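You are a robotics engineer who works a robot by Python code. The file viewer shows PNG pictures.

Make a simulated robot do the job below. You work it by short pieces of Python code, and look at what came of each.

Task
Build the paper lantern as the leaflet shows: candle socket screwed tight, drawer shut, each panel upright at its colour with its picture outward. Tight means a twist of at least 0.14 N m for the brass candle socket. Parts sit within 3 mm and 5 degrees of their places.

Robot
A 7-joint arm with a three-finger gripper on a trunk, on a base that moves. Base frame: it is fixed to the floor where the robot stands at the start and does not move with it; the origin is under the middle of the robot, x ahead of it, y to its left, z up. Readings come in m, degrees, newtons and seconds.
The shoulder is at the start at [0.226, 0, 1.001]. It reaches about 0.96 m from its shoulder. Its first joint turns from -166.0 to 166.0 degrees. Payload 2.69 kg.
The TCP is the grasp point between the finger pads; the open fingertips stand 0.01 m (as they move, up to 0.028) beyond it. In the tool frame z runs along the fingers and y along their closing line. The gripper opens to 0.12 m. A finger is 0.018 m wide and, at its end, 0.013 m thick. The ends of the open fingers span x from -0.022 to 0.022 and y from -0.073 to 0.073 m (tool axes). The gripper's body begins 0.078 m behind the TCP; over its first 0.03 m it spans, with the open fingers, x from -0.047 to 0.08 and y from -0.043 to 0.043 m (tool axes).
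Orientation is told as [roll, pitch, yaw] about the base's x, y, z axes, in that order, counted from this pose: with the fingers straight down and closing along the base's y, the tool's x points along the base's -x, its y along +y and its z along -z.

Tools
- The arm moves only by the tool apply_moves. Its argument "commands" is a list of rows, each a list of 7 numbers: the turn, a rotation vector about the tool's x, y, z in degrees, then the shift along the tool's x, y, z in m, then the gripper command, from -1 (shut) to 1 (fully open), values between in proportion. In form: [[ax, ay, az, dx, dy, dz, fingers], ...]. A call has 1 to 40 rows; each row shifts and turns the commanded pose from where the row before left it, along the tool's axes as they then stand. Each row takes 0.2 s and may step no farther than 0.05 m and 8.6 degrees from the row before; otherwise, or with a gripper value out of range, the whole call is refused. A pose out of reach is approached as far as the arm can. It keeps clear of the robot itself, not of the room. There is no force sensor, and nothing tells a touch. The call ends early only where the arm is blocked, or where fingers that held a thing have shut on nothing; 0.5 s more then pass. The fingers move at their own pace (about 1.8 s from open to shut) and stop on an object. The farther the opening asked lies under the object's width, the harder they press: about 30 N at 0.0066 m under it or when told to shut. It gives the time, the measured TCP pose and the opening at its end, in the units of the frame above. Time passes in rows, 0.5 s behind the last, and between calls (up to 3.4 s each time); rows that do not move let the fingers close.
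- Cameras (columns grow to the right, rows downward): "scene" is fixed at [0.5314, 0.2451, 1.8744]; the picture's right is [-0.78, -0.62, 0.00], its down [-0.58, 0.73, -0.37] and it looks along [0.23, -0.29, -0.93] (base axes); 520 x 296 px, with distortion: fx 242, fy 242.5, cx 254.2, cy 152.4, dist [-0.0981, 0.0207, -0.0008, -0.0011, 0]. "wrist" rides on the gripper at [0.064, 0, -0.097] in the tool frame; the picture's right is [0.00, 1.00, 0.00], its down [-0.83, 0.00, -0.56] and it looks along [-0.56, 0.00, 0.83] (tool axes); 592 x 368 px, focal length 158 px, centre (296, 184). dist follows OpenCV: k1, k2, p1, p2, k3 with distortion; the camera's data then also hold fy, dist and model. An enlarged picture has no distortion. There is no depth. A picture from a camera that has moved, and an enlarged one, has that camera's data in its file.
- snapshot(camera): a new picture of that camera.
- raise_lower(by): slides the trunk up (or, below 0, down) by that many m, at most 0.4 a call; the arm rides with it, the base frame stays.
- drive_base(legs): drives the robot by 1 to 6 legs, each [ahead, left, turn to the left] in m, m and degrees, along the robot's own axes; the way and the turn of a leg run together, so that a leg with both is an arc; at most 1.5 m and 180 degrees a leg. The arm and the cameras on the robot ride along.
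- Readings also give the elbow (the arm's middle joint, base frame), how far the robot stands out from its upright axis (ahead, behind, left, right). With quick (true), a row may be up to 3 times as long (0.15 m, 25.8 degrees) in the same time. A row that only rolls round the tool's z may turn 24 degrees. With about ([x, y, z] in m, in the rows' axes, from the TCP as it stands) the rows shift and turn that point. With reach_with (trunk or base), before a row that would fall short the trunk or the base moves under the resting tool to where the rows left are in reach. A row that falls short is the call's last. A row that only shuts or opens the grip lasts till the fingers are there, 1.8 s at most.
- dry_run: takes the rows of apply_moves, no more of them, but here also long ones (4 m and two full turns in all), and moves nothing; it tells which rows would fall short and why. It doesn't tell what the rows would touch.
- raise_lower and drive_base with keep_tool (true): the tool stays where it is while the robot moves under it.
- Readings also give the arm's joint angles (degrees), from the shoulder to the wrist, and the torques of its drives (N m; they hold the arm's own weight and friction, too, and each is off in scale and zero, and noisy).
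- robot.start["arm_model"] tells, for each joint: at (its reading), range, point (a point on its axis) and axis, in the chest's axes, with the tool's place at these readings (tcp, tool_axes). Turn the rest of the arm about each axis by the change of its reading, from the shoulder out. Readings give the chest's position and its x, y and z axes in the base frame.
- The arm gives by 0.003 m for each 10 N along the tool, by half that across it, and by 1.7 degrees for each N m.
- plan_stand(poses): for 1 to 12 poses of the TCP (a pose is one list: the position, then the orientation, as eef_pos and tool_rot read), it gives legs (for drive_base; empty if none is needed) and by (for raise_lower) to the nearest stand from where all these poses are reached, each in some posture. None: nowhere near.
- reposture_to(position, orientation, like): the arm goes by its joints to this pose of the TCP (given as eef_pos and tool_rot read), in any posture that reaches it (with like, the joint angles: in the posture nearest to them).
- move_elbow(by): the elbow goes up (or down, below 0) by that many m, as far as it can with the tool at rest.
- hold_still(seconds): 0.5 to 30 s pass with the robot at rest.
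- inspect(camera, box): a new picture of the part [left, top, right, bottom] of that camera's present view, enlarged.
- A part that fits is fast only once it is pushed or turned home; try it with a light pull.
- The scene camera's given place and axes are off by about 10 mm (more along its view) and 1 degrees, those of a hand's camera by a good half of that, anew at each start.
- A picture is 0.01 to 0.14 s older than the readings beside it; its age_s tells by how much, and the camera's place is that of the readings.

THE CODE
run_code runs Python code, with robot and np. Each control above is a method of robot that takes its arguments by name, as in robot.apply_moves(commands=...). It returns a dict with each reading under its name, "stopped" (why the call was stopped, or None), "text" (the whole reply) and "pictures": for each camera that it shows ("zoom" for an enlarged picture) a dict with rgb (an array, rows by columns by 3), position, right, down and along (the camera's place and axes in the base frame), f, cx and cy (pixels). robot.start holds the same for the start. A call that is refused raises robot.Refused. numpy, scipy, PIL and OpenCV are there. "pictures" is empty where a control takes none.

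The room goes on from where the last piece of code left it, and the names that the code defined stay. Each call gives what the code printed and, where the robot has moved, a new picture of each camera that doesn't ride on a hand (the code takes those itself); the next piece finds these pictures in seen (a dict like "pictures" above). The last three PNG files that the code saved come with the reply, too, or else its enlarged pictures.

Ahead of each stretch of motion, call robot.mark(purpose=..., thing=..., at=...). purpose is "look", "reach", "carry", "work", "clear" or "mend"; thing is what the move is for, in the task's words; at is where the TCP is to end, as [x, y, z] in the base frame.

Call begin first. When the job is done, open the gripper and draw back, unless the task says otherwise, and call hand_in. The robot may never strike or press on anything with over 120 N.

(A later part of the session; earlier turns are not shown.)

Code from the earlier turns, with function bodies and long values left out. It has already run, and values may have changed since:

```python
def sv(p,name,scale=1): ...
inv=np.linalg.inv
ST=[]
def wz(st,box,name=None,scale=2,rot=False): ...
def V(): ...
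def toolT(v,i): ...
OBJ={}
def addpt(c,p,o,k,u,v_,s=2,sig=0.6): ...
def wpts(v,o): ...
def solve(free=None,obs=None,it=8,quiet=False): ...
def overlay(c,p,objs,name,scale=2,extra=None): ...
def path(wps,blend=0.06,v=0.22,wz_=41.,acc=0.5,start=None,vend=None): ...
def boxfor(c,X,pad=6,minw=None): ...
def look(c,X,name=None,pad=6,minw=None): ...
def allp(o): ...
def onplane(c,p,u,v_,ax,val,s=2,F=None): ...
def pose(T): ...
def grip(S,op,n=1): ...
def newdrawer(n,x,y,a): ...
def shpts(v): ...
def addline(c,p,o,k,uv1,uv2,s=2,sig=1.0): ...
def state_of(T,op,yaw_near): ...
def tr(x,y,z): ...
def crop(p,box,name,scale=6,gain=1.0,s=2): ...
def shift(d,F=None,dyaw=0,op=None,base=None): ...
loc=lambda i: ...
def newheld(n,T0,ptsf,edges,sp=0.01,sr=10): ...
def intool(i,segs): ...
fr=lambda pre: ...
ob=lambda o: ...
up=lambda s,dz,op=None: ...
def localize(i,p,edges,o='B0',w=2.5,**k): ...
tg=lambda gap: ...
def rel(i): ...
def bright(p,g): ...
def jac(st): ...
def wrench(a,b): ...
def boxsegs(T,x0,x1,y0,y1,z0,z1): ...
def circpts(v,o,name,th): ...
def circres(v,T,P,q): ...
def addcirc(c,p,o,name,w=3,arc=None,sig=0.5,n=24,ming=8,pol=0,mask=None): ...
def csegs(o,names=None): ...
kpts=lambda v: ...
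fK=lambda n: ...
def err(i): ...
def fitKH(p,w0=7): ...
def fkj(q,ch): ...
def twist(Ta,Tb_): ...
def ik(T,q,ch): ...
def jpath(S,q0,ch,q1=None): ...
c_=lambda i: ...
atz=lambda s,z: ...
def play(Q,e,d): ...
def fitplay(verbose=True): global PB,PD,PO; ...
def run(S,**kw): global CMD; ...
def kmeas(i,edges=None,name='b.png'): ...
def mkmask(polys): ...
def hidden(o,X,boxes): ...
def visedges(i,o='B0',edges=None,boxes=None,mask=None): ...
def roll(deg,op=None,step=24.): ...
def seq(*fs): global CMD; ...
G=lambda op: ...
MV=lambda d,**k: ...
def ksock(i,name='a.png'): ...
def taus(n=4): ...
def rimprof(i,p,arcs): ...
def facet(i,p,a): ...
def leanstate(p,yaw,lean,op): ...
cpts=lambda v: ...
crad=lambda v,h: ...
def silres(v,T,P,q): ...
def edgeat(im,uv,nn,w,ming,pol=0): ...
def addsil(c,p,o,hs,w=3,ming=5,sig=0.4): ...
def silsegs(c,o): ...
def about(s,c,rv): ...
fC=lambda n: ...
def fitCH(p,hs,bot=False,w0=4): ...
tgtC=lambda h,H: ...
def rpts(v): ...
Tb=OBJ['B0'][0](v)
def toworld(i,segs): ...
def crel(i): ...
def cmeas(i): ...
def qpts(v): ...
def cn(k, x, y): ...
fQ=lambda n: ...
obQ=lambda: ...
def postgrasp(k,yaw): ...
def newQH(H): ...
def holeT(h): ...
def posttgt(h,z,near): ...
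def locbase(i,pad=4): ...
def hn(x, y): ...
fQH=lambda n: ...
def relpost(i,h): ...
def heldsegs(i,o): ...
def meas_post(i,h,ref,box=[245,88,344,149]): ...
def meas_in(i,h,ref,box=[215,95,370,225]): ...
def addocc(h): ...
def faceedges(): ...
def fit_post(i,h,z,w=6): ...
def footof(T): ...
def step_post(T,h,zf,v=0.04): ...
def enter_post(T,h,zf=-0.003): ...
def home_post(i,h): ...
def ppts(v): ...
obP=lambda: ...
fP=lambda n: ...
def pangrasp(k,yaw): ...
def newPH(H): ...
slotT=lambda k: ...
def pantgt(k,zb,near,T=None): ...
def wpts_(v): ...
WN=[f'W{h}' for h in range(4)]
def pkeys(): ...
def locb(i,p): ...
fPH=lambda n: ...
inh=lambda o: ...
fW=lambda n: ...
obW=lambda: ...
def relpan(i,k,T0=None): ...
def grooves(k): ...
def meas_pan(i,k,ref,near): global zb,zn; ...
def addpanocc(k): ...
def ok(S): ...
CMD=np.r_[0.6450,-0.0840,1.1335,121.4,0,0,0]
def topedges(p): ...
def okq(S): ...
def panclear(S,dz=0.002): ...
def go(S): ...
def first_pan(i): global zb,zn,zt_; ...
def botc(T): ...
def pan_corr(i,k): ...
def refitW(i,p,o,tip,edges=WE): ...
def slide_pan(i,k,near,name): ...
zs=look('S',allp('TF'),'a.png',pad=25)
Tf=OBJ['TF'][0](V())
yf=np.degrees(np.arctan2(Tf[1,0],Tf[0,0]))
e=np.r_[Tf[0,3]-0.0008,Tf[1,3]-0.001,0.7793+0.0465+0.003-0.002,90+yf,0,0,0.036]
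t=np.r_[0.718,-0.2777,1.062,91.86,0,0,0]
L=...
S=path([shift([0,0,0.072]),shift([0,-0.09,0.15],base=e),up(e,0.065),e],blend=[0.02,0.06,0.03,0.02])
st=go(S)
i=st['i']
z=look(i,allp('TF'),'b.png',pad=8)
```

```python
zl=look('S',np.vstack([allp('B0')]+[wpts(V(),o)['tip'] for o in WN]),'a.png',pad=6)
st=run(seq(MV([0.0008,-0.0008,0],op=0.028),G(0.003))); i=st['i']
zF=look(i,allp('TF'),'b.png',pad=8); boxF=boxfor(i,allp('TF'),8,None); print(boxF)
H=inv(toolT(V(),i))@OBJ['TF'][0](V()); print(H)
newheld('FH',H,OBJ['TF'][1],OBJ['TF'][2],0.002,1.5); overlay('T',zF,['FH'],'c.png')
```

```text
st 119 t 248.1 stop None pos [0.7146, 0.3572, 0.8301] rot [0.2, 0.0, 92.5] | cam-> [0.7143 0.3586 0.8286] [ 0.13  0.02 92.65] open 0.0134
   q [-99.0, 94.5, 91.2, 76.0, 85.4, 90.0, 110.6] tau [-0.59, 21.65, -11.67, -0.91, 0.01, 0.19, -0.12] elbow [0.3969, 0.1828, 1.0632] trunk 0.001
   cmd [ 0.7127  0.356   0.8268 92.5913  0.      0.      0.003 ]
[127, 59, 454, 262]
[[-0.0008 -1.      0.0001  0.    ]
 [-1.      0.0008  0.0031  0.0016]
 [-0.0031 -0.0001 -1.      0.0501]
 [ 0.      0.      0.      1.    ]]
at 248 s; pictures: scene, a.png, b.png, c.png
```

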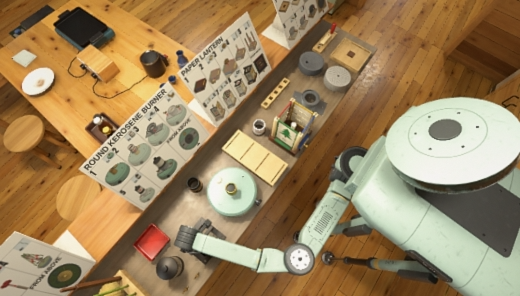

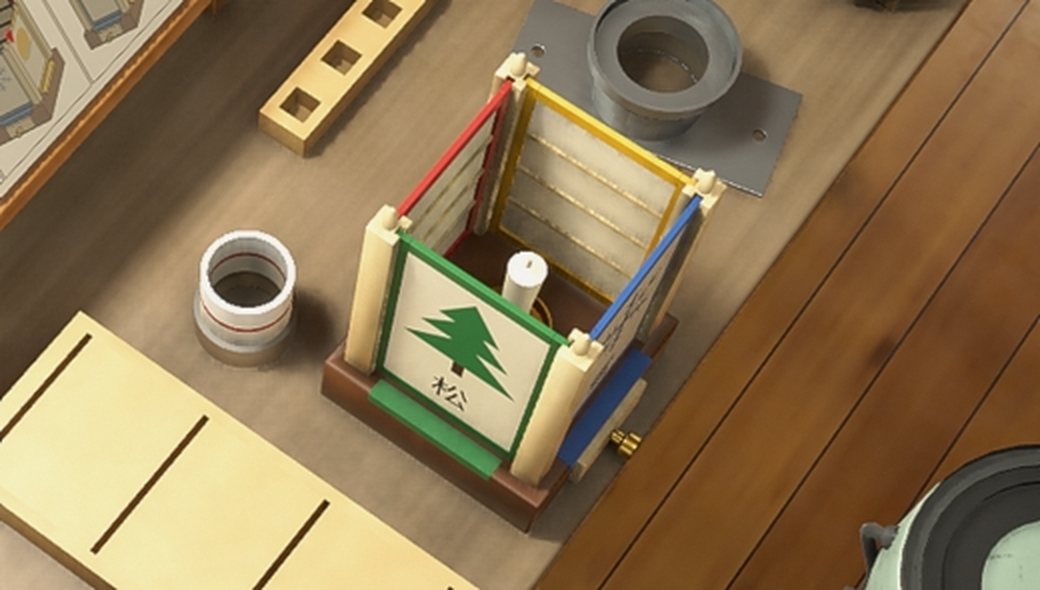

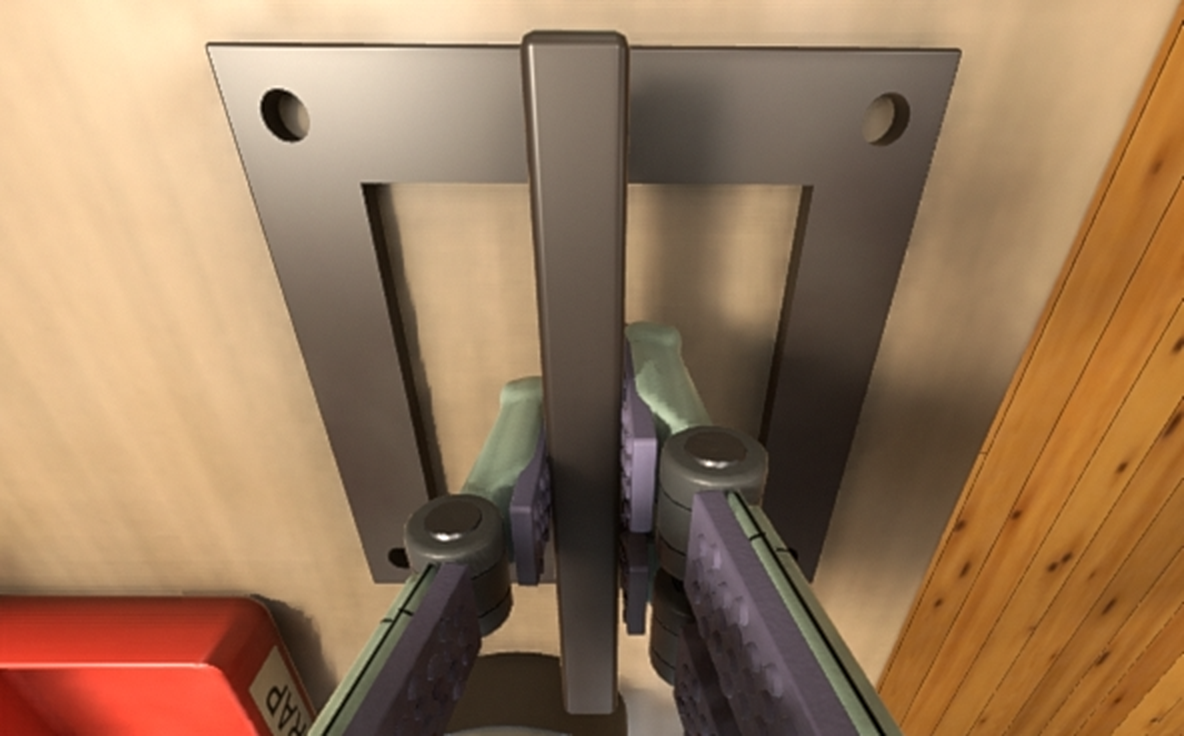

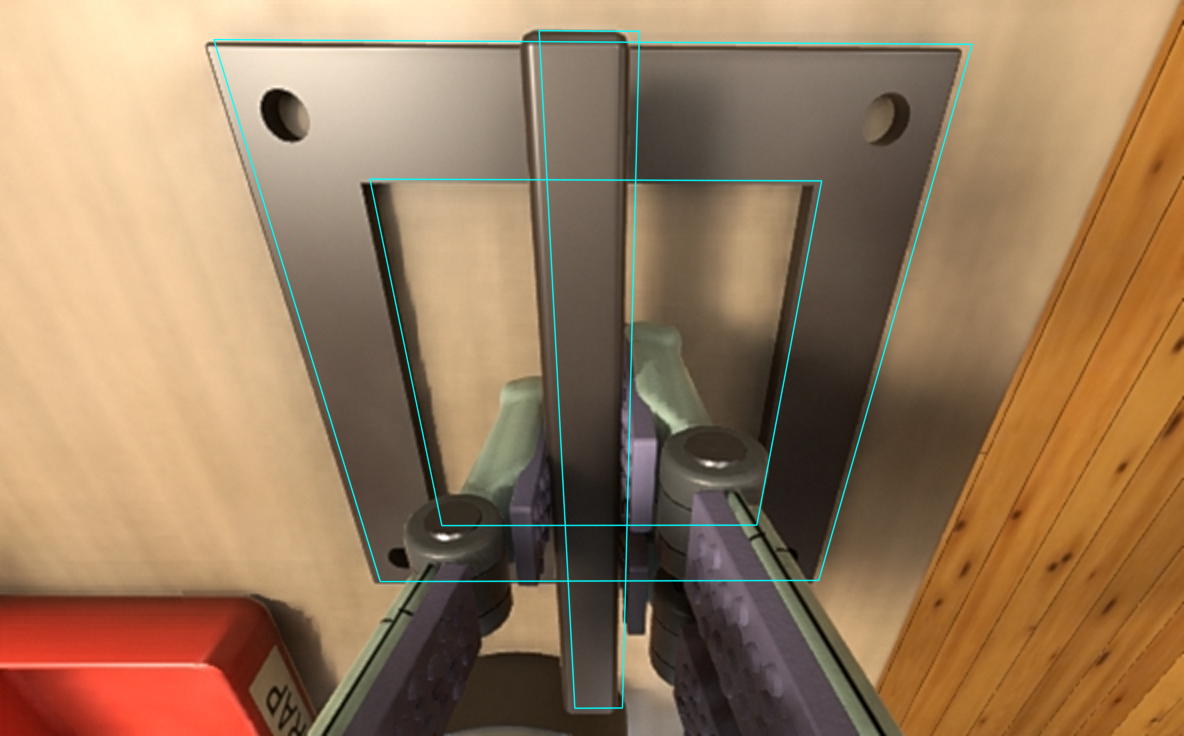

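```python
fFH=fr('FH_')
for k,uv in {'o+-':(206,44),'o--':(962,50),'o++':(374,583),'o-+':(813,583),'i+-':(361,183),'i--':(814,185),'h+-':(285,115),'h--':(886,119)}.items(): addpt('T',zF,'FH',k,*uv)
solve(fFH,ob('FH')); inh('FH')
def frtgt(zb): return state_of(Tb@tr(0,0,zb)@inv(OBJ['FH'][0](V())),0.003,92)
e=frtgt(0.183)-np.r_[0.0007,0.0,0.0022,0.1,0.1,-0.1,0]; print(e)
a=shift([0,-0.06,0.14]); b=shift([0,0.17,0.008],base=e)
S=path([up(CMD,0.06),a,b,up(e,0.010),e],blend=[0.04,0.08,0.06,0.01,0.01],v=[0.15,0.22,0.22,0.2,0.06]); print(S[:,:4])
robot.mark(purpose='carry',thing='top frame',at=[float(x) for x in e[:3]])
st=go(S); i=st['i']
zF2=wz(st,boxF,'b.png'); overlay(i,zF2,WN,'c.png',extra=heldsegs(i,'FH')); sv(st['w'],'a.png',2)
```

```text
rms 0.62 n 16 last step 6.72e-06
FH [ 1.72  0.76  0.45  0.02  0.08 -0.07]
[ 0.7174 -0.2784  1.0557 91.7769 -0.1318  0.1953  0.003 ]
[[ 0.7127  0.356   0.8268 92.5913]
 [ 0.7127  0.356   0.8366 92.5913]
 [ 0.7127  0.3557  0.8639 92.5913]
 [ 0.7127  0.3455  0.8973 92.5913]
 [ 0.7127  0.3218  0.932  92.5906]
 [ 0.7128  0.2881  0.9592 92.5578]
 [ 0.7132  0.2483  0.9768 92.4926]
 [ 0.7137  0.2063  0.9883 92.4106]
 [ 0.7142  0.1639  0.9985 92.3252]
 [ 0.7147  0.1215  1.0086 92.2399]
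 [ 0.7152  0.0791  1.0188 92.1545]
 [ 0.7157  0.0367  1.0289 92.0692]
 [ 0.7162 -0.0056  1.0391 91.9838]
 [ 0.7167 -0.048   1.0492 91.8985]
 [ 0.7171 -0.09    1.0577 91.828 ]
 [ 0.7173 -0.1311  1.0627 91.7883]
 [ 0.7174 -0.1712  1.0644 91.7769]
 [ 0.7174 -0.2108  1.0649 91.7769]
 [ 0.7174 -0.2502  1.0654 91.7769]
 [ 0.7174 -0.2766  1.064  91.7769]
 [ 0.7174 -0.2784  1.0557 91.7769]]
20 rows: every row is in reach
st 120 t 252.6 stop None pos [0.7185, -0.2785, 1.0571] rot [0.3, -0.2, 91.5] | cam-> [ 0.7194 -0.2773  1.0578] [ 0.28 -0.08 91.75] open 0.0134
   q [-53.5, 115.2, 57.6, 122.3, 50.7, 100.6, 8.4] tau [-0.51, 11.09, -9.21, -5.32, -0.06, 0.24, -0.15] elbow [0.6327, 0.0619, 1.208] trunk 0.001
   cmd [ 0.7174 -0.2784  1.0557 91.7769 -0.1318  0.1953  0.003 ]
at 253 s; pictures: scene, b.png, c.png, a.png
```

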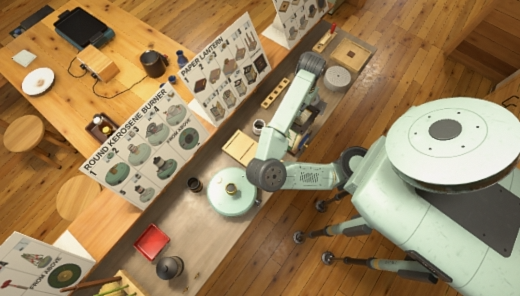

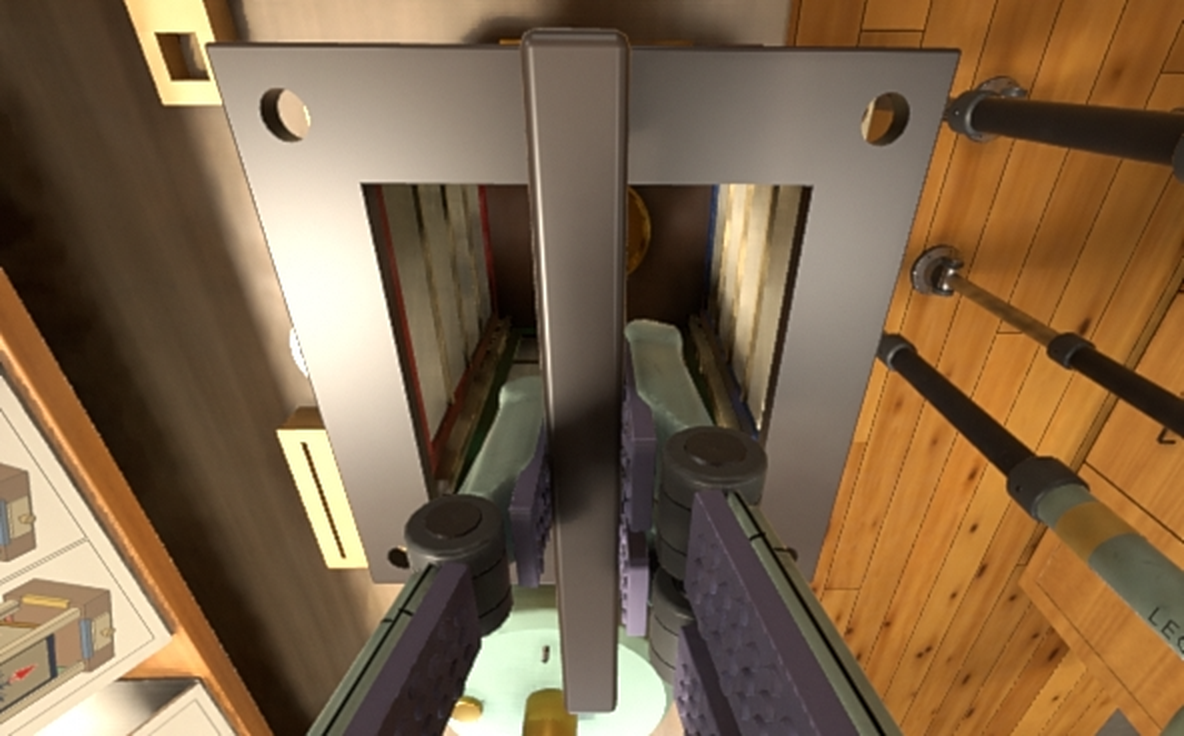

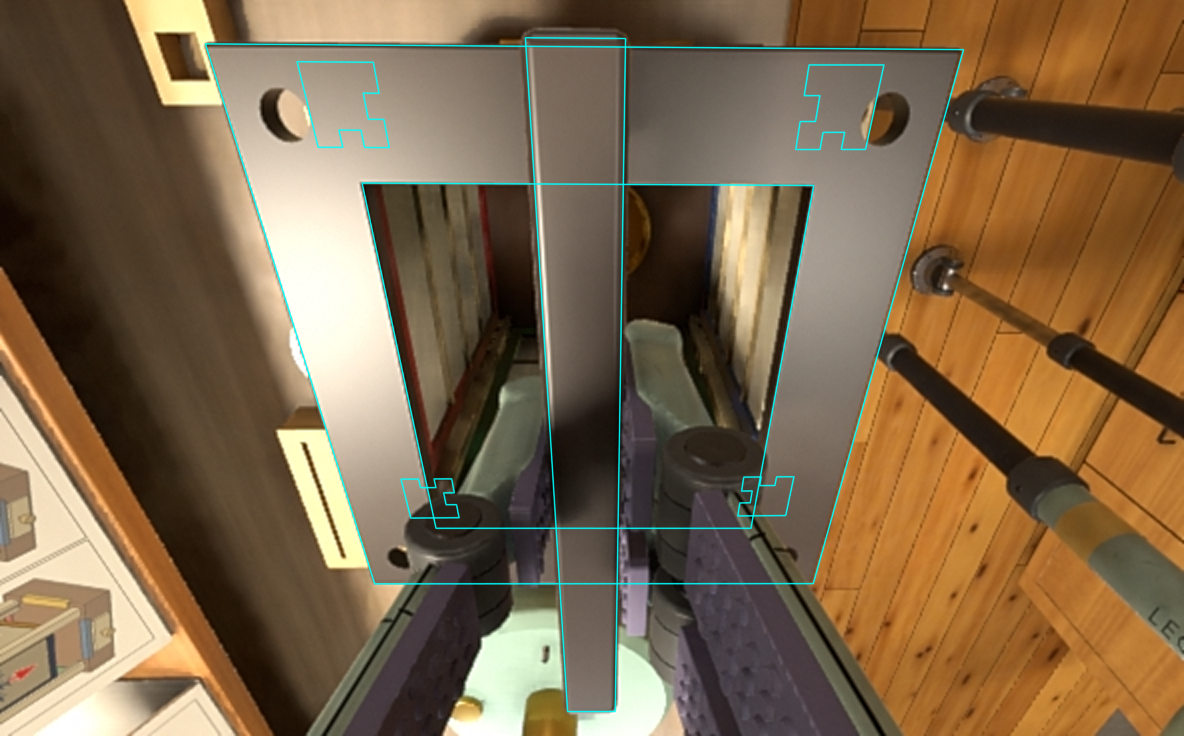

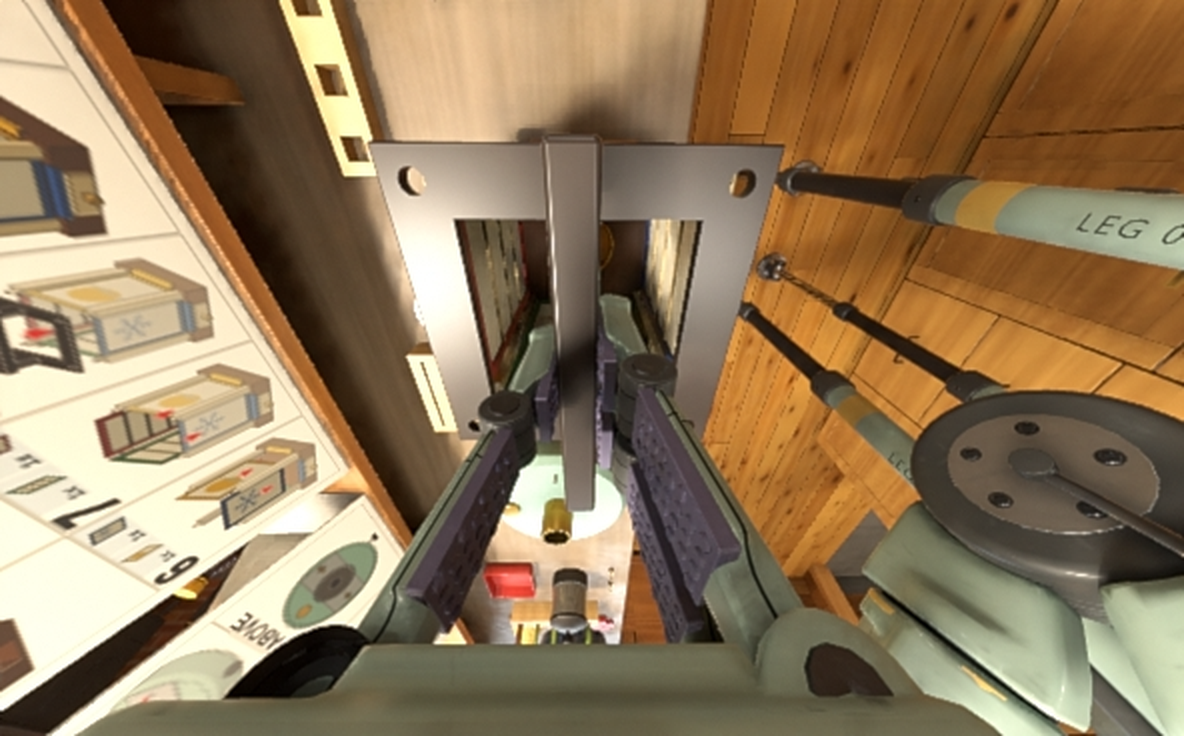

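```python
def relfr(i):
    v=V(); T=inv(Tb)@toolT(v,i)@OBJ['FH'][0](v); print('frame mm',np.round(T[:3,3]*1e3,2),'yaw %.2f'%np.degrees(np.arctan2(T[1,0],T[0,0])),'tilt',np.round(np.degrees(T[:2,2]),2)); return T
def holes(i,names=('a.png','b.png')):
    out=[]
    for k,nm in zip(('h+-','h--'),names):
        X=(toolT(V(),i)@np.r_[wpts(V(),'FH')[k],1])[:3]; z=look(i,np.array([X]),pad=20); out.append(z)
        ex=[]
        for o in WN:
            t=wpts(V(),o)['tip']; ex+=[(t-[.001,0,0],t+[.001,0,0]),(t-[0,.001,0],t+[0,.001,0])]
        overlay(i,z,WN+['R'],nm,extra=ex)
    return out
relfr(120); zz=holes(120); print(err(120))
```

```text
frame mm [  0.69   0.6  182.56] yaw -0.30 tilt [ 0.2  -0.19]
[ 0.0015  0.0005  0.0018 -0.2021  0.2874  0.1036  0.    ]
at 253 s; pictures: a.png, b.png
```

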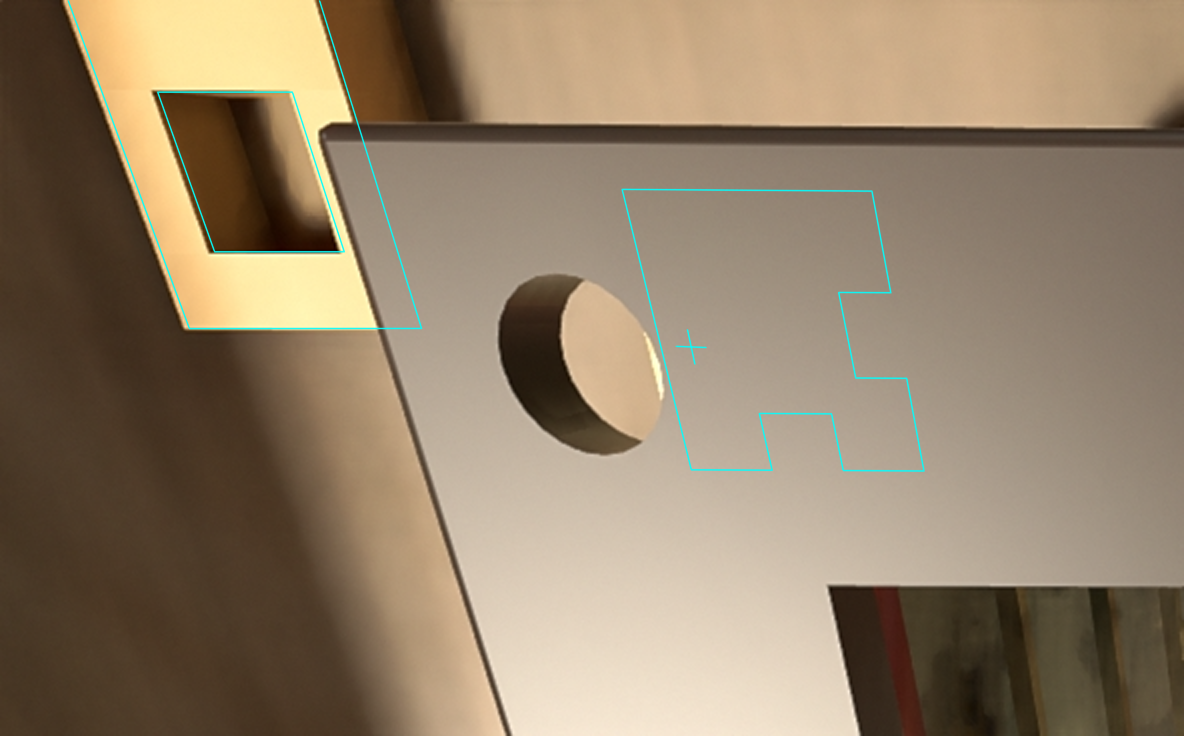

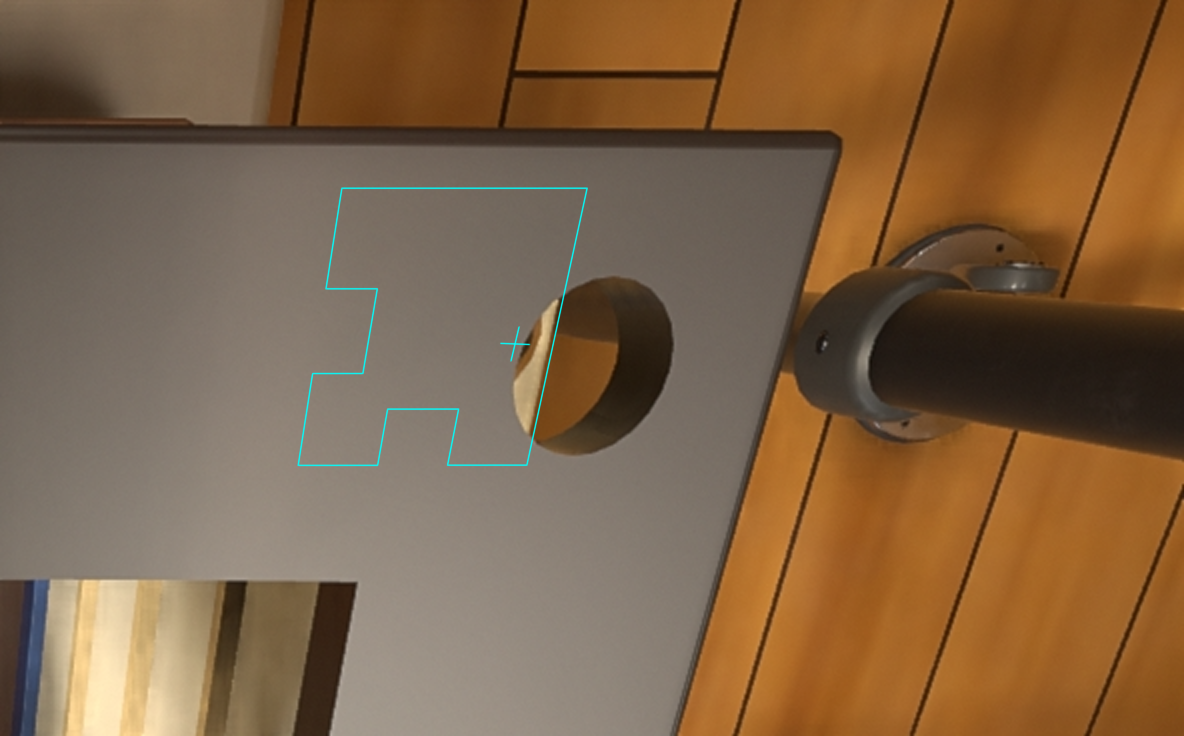

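```python
st=go(path([shift([-0.0002,-0.0005,-0.0098],F=Tb,dyaw=0.1)],v=0.025)); i=st['i']
relfr(i); zz=holes(i); print(err(i),wrench(ST[i],ST[120]))
```

```text
3 rows: every row is in reach
st 121 t 253.4 stop None pos [0.7182, -0.2781, 1.047] rot [0.3, -0.3, 91.5] | cam-> [ 0.7195 -0.2772  1.048 ] [ 0.29 -0.19 91.67] open 0.0134
   q [-53.5, 114.7, 58.6, 123.4, 51.5, 99.7, 8.2] tau [-0.94, 10.53, -8.99, -4.99, 0.05, 0.05, -0.14] elbow [0.6339, 0.0657, 1.2017] trunk 0.001
   cmd [ 0.7172 -0.2789  1.0459 91.8769 -0.1318  0.1953  0.003 ]
frame mm [  0.64   0.95 172.63] yaw -0.33 tilt [ 0.2 -0.3]
[ 0.0017  0.0012  0.0016 -0.3258  0.3919  0.1075  0.    ] [-0.6552  1.7424 -2.1434 -0.5781 -0.2944 -0.0073]
at 253 s; pictures: scene, a.png, b.png
```

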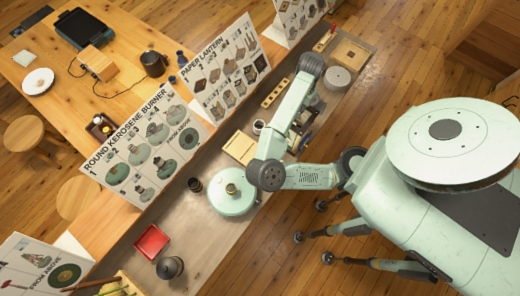

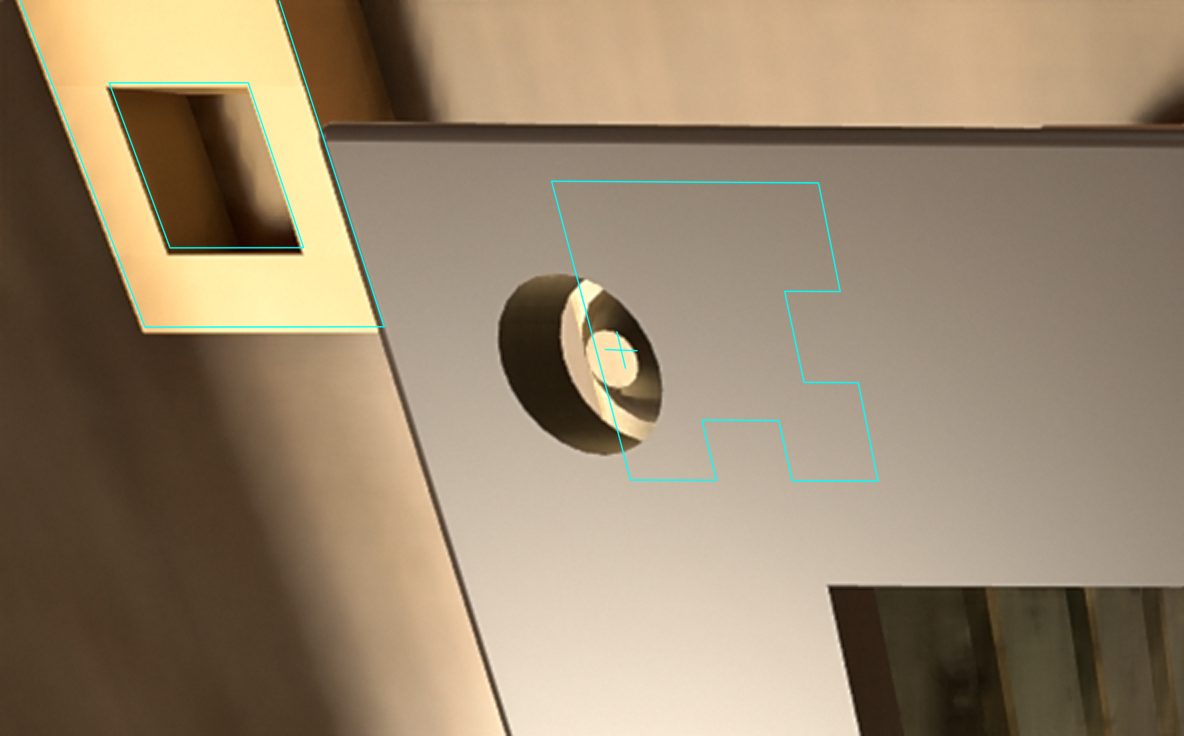

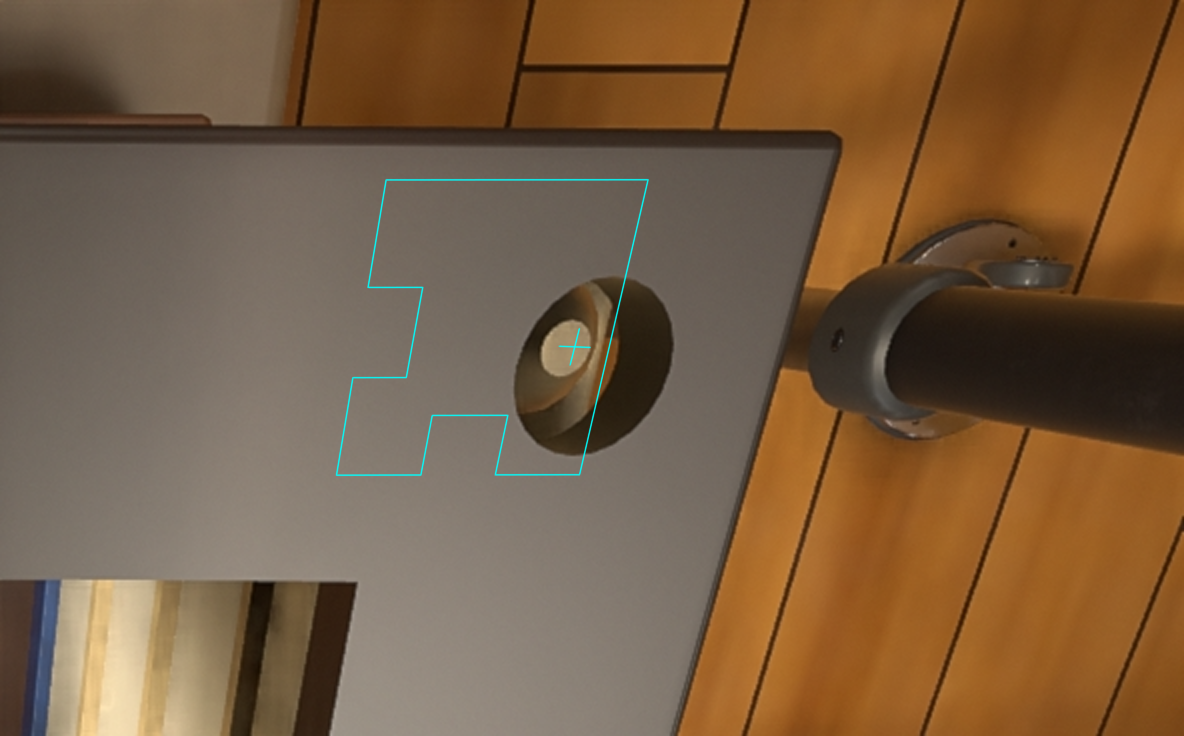

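```python
e=shift([0,-0.0003,-0.0118-0.0055],F=Tb,dyaw=0.15); e[4]-=0.15; e[5]-=0.1
robot.mark(purpose='work',thing='top frame',at=[float(x) for x in e[:3]])
st=go(path([e],v=0.025)); i=st['i']
relfr(i); zz=holes(i); print(err(i),wrench(ST[i],ST[121])); zF3=wz(st,boxF); overlay(i,zF3,WN,'c.png',extra=heldsegs(i,'FH'))
```

```text
4 rows: every row is in reach
st 122 t 254.5 stop None pos [0.7176, -0.2775, 1.0362] rot [-0.1, 0.1, 92.0] | cam-> [ 0.7179 -0.2775  1.0346] [-0.03  0.16 92.24] open 0.0134
   q [-53.8, 113.9, 59.6, 125.1, 52.8, 98.2, 7.4] tau [-0.68, 9.48, -5.66, -2.2, 0.05, 0.01, -0.22] elbow [0.6336, 0.0648, 1.1924] trunk 0.001
   cmd [ 0.7172 -0.2792  1.0286 92.0269 -0.2818  0.0953  0.003 ]
frame mm [ -0.18   0.8  160.53] yaw 0.20 tilt [-0.18  0.09]
[ 0.0005  0.0017  0.0068  0.0457  0.1668 -0.1785  0.    ] [ -0.5863  -0.8525 -12.4981   0.1497  -0.1316   0.0802]
at 255 s; pictures: scene, a.png, b.png, c.png
```

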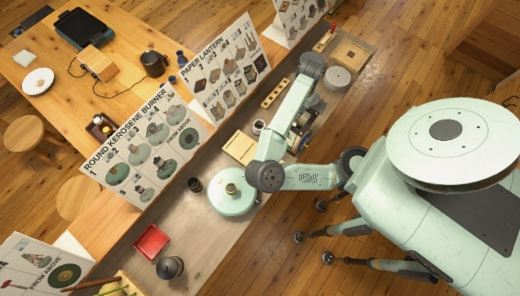

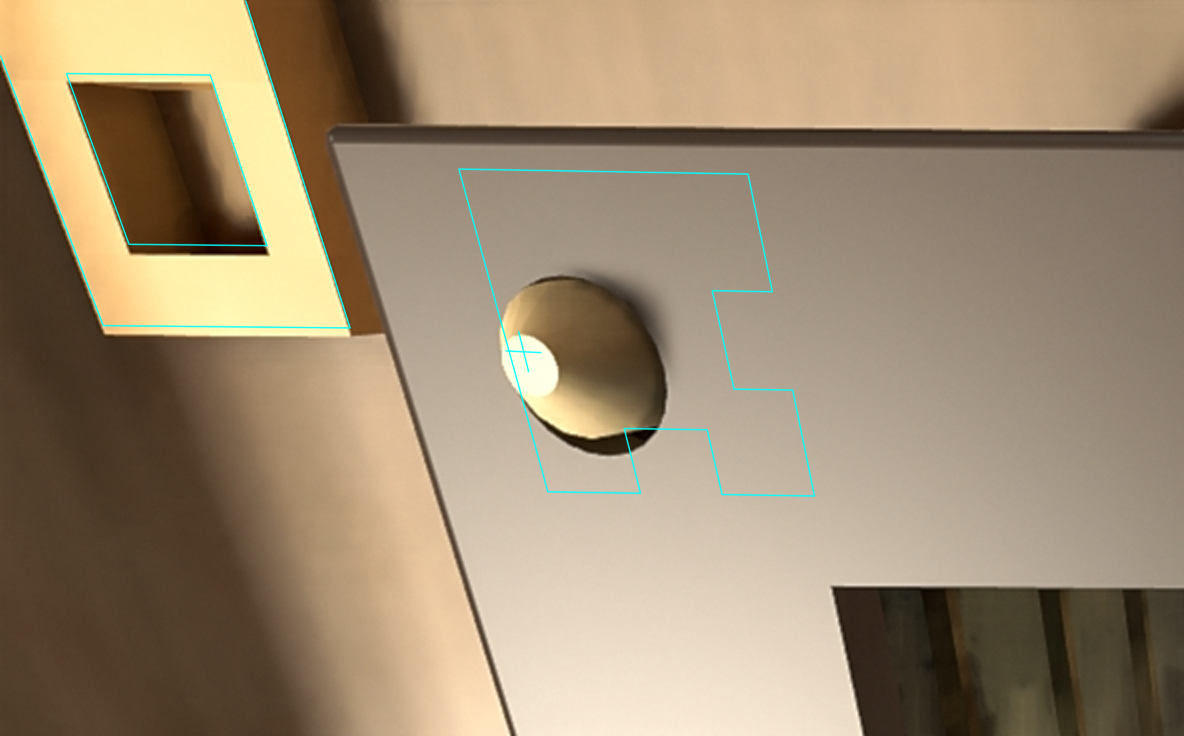

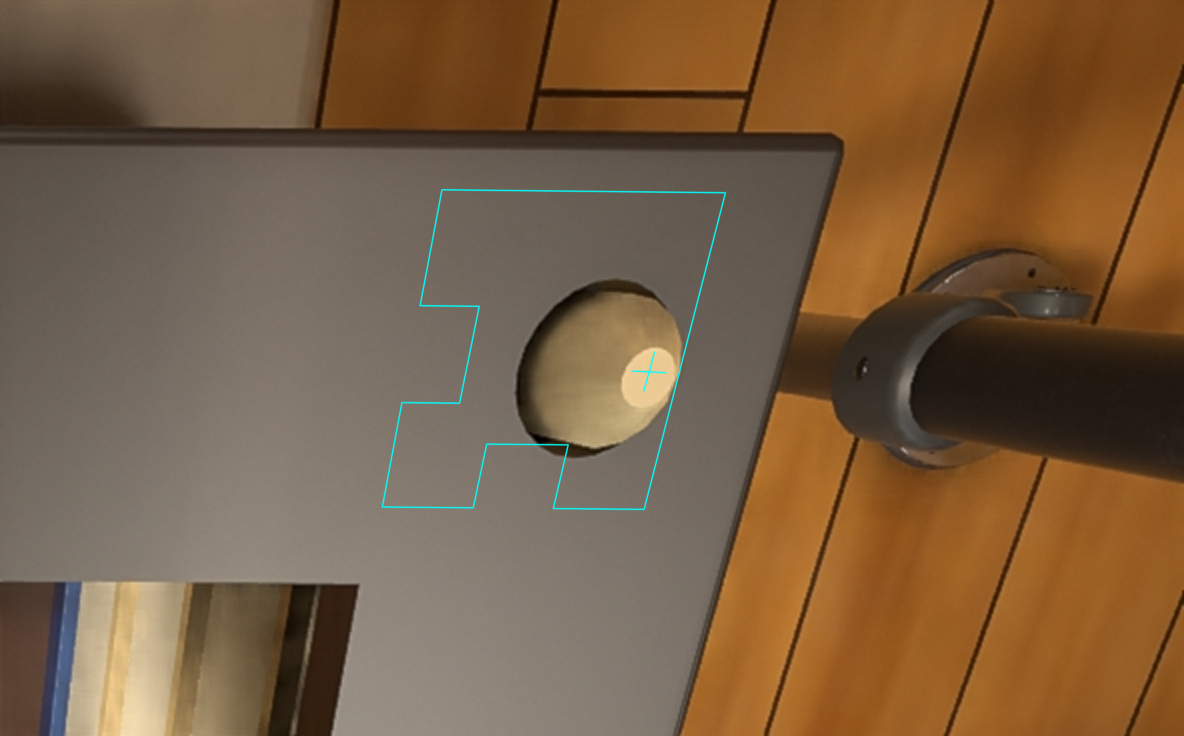

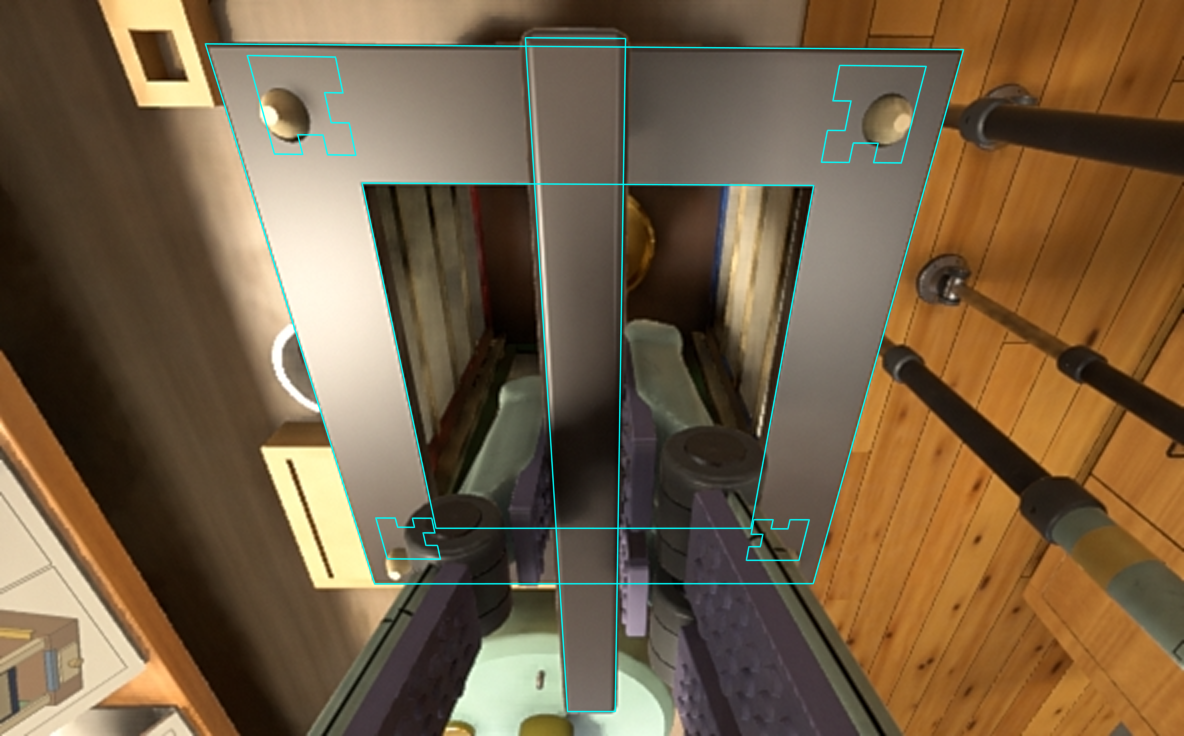

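```python
st=run(seq(MV([0,0,-0.003]))); relfr(st['i']); print(wrench(st,ST[121]))
st=run(path([shift([0,0,0.0102])],v=0.03)); i=st['i']; relfr(i); print(err(i),wrench(st,ST[121])); zz=holes(i)
```

```text
st 123 t 254.9 stop None pos [0.7175, -0.2776, 1.0361] rot [-0.2, 0.1, 92.1] | cam-> [ 0.7177 -0.2776  1.0346] [-0.14  0.18 92.26] open 0.0134
   q [-53.8, 113.9, 59.7, 125.1, 52.9, 98.2, 7.4] tau [-0.04, 8.36, -3.6, -0.52, -0.02, -0.15, -0.17] elbow [0.6336, 0.0648, 1.1924] trunk 0.001
   cmd [ 0.7172 -0.2792  1.0256 92.0269 -0.2818  0.0953  0.003 ]
frame mm [ -0.22   0.68 160.47] yaw 0.27 tilt [-0.28  0.09]
[ -0.352   -2.3879 -20.3378   0.3342  -0.0383   0.0289]
st 124 t 255.9 stop None pos [0.717, -0.2795, 1.0377] rot [0.0, 0.2, 92.1] | cam-> [ 0.7167 -0.2789  1.0357] [ 0.13  0.27 92.18] open 0.0134
   q [-53.9, 113.9, 59.3, 124.9, 52.6, 98.3, 7.4] tau [-0.27, 11.22, -9.39, -4.99, -0.03, 0.23, -0.14] elbow [0.6335, 0.0683, 1.1999] trunk 0.001
   cmd [ 0.7172 -0.2792  1.0358 92.0269 -0.2818  0.0953  0.003 ]
frame mm [ -1.24  -0.96 161.81] yaw 0.25 tilt [-0.06  0.19]
[-0.0004 -0.      0.0009  0.0985  0.059  -0.0635  0.    ] [-0.2286 -2.1505  1.932   0.6735  0.0553 -0.0005]
at 256 s; pictures: scene, a.png, b.png
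```

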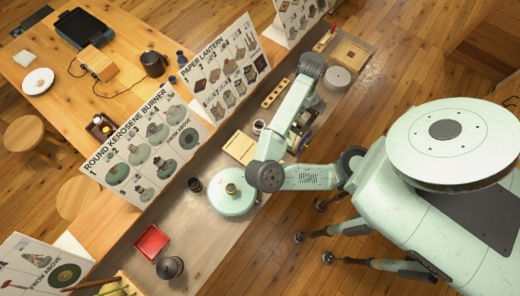

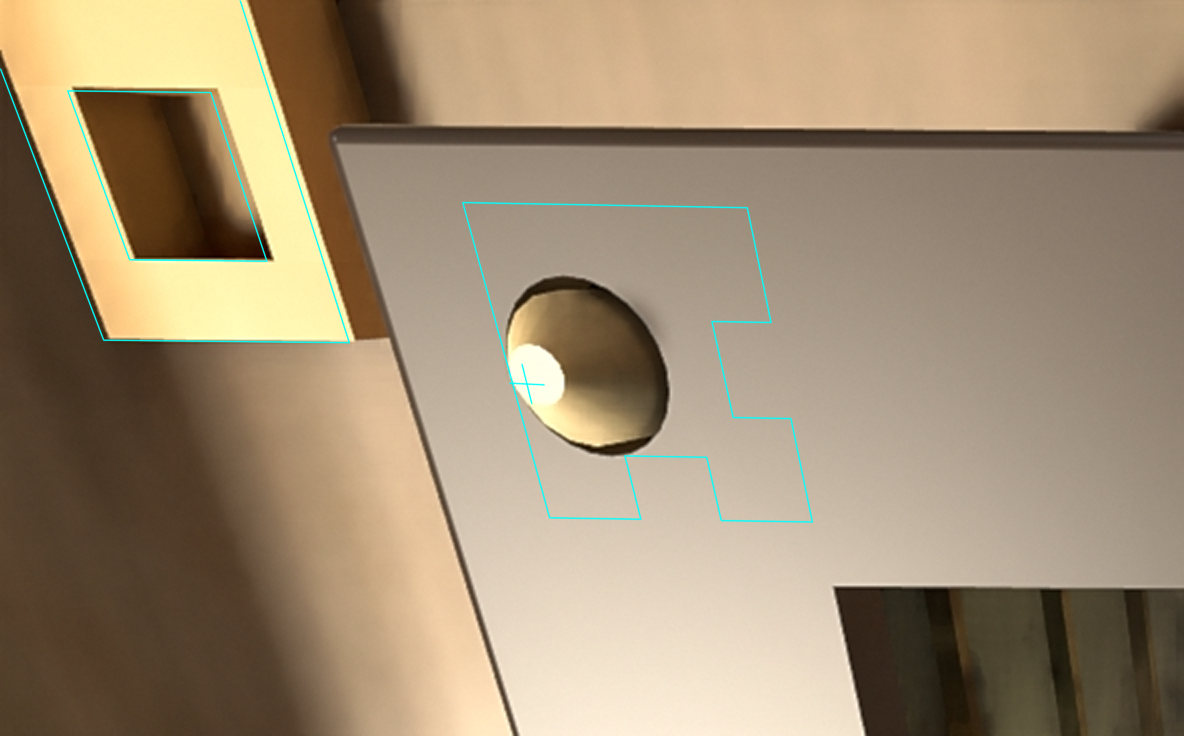

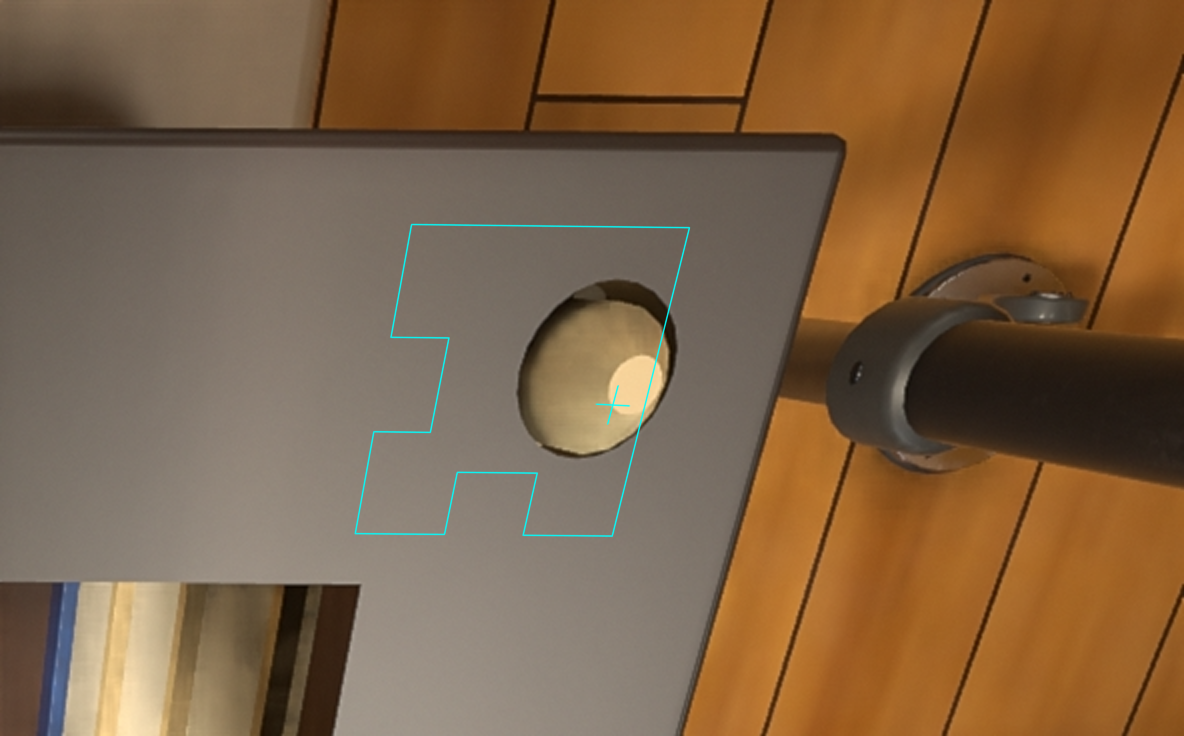

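```python
st=run(path([shift([0.0001,0.0003,-0.0055])],v=0.02)); i=st['i']; relfr(i); print(wrench(st,ST[121]))
e=np.r_[0.69,-0.06,1.105,92,0,0,0.06]
robot.mark(purpose='clear',thing='top frame',at=[float(x) for x in e[:3]])
st=run(seq(G(0.036))); i=st['i']; zF4=wz(st,boxF,'a.png')
st=go(path([shift([0,0,0.068]),e],blend=0.025)); i=st['i']
zl=look('S',np.vstack([allp('B0')]+[wpts(V(),o)['tip']+[0,0,0.04] for o in WN]),'b.png',pad=8)
newheld('FW',Tb@tr(0,0,0.1608),OBJ['TF'][1],OBJ['TF'][2],0.003,2); overlay('S',zl,['FW','B0'],'c.png')
```

```text
st 125 t 256.7 stop None pos [0.7177, -0.2788, 1.0365] rot [-0.2, 0.1, 92.1] | cam-> [ 0.7182 -0.2788  1.0351] [-0.05  0.2  92.21] open 0.0134
   q [-53.8, 113.9, 59.5, 125.1, 52.8, 98.2, 7.3] tau [-0.51, 9.69, -6.24, -2.66, -0.01, -0.02, -0.21] elbow [0.6333, 0.0674, 1.1991] trunk 0.001
   cmd [ 0.7173 -0.2789  1.0303 92.0269 -0.2818  0.0953  0.003 ]
frame mm [  0.08  -0.5  160.9 ] yaw 0.26 tilt [-0.25  0.1 ]
[ -0.4531  -1.403  -10.2569   0.2387  -0.0496   0.0702]
st 126 t 257.5 stop None pos [0.7182, -0.2793, 1.0315] rot [-0.2, 0.1, 92.1] | cam-> [ 0.7173 -0.2776  1.0316] [ 0.02  0.22 92.23] open 0.036
   q [-53.9, 113.7, 59.8, 125.6, 53.1, 97.8, 7.2] tau [-0.66, 10.37, -9.19, -5.26, -0.01, 0.09, -0.09] elbow [0.6372, 0.0662, 1.195] trunk 0.001
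   cmd [ 0.7173 -0.2789  1.0303 92.0269 -0.2818  0.0953  0.036 ]
9 rows: every row is in reach
st 127 t 259.8 stop None pos [0.69, -0.0601, 1.1056] rot [0.0, -0.1, 92.0] | cam-> [ 0.6909 -0.059   1.1058] [-0.02 -0.05 92.12] open 0.0586
   q [-91.0, 111.3, 48.3, 119.0, 48.4, 111.4, 43.6] tau [-0.64, 11.84, -8.42, -4.59, -0.01, 0.16, -0.12] elbow [0.4386, 0.1528, 1.1886] trunk 0.001
   cmd [ 0.69  -0.06   1.105 92.     0.     0.     0.06 ]
at 260 s; pictures: scene, a.png, b.png, c.png
```

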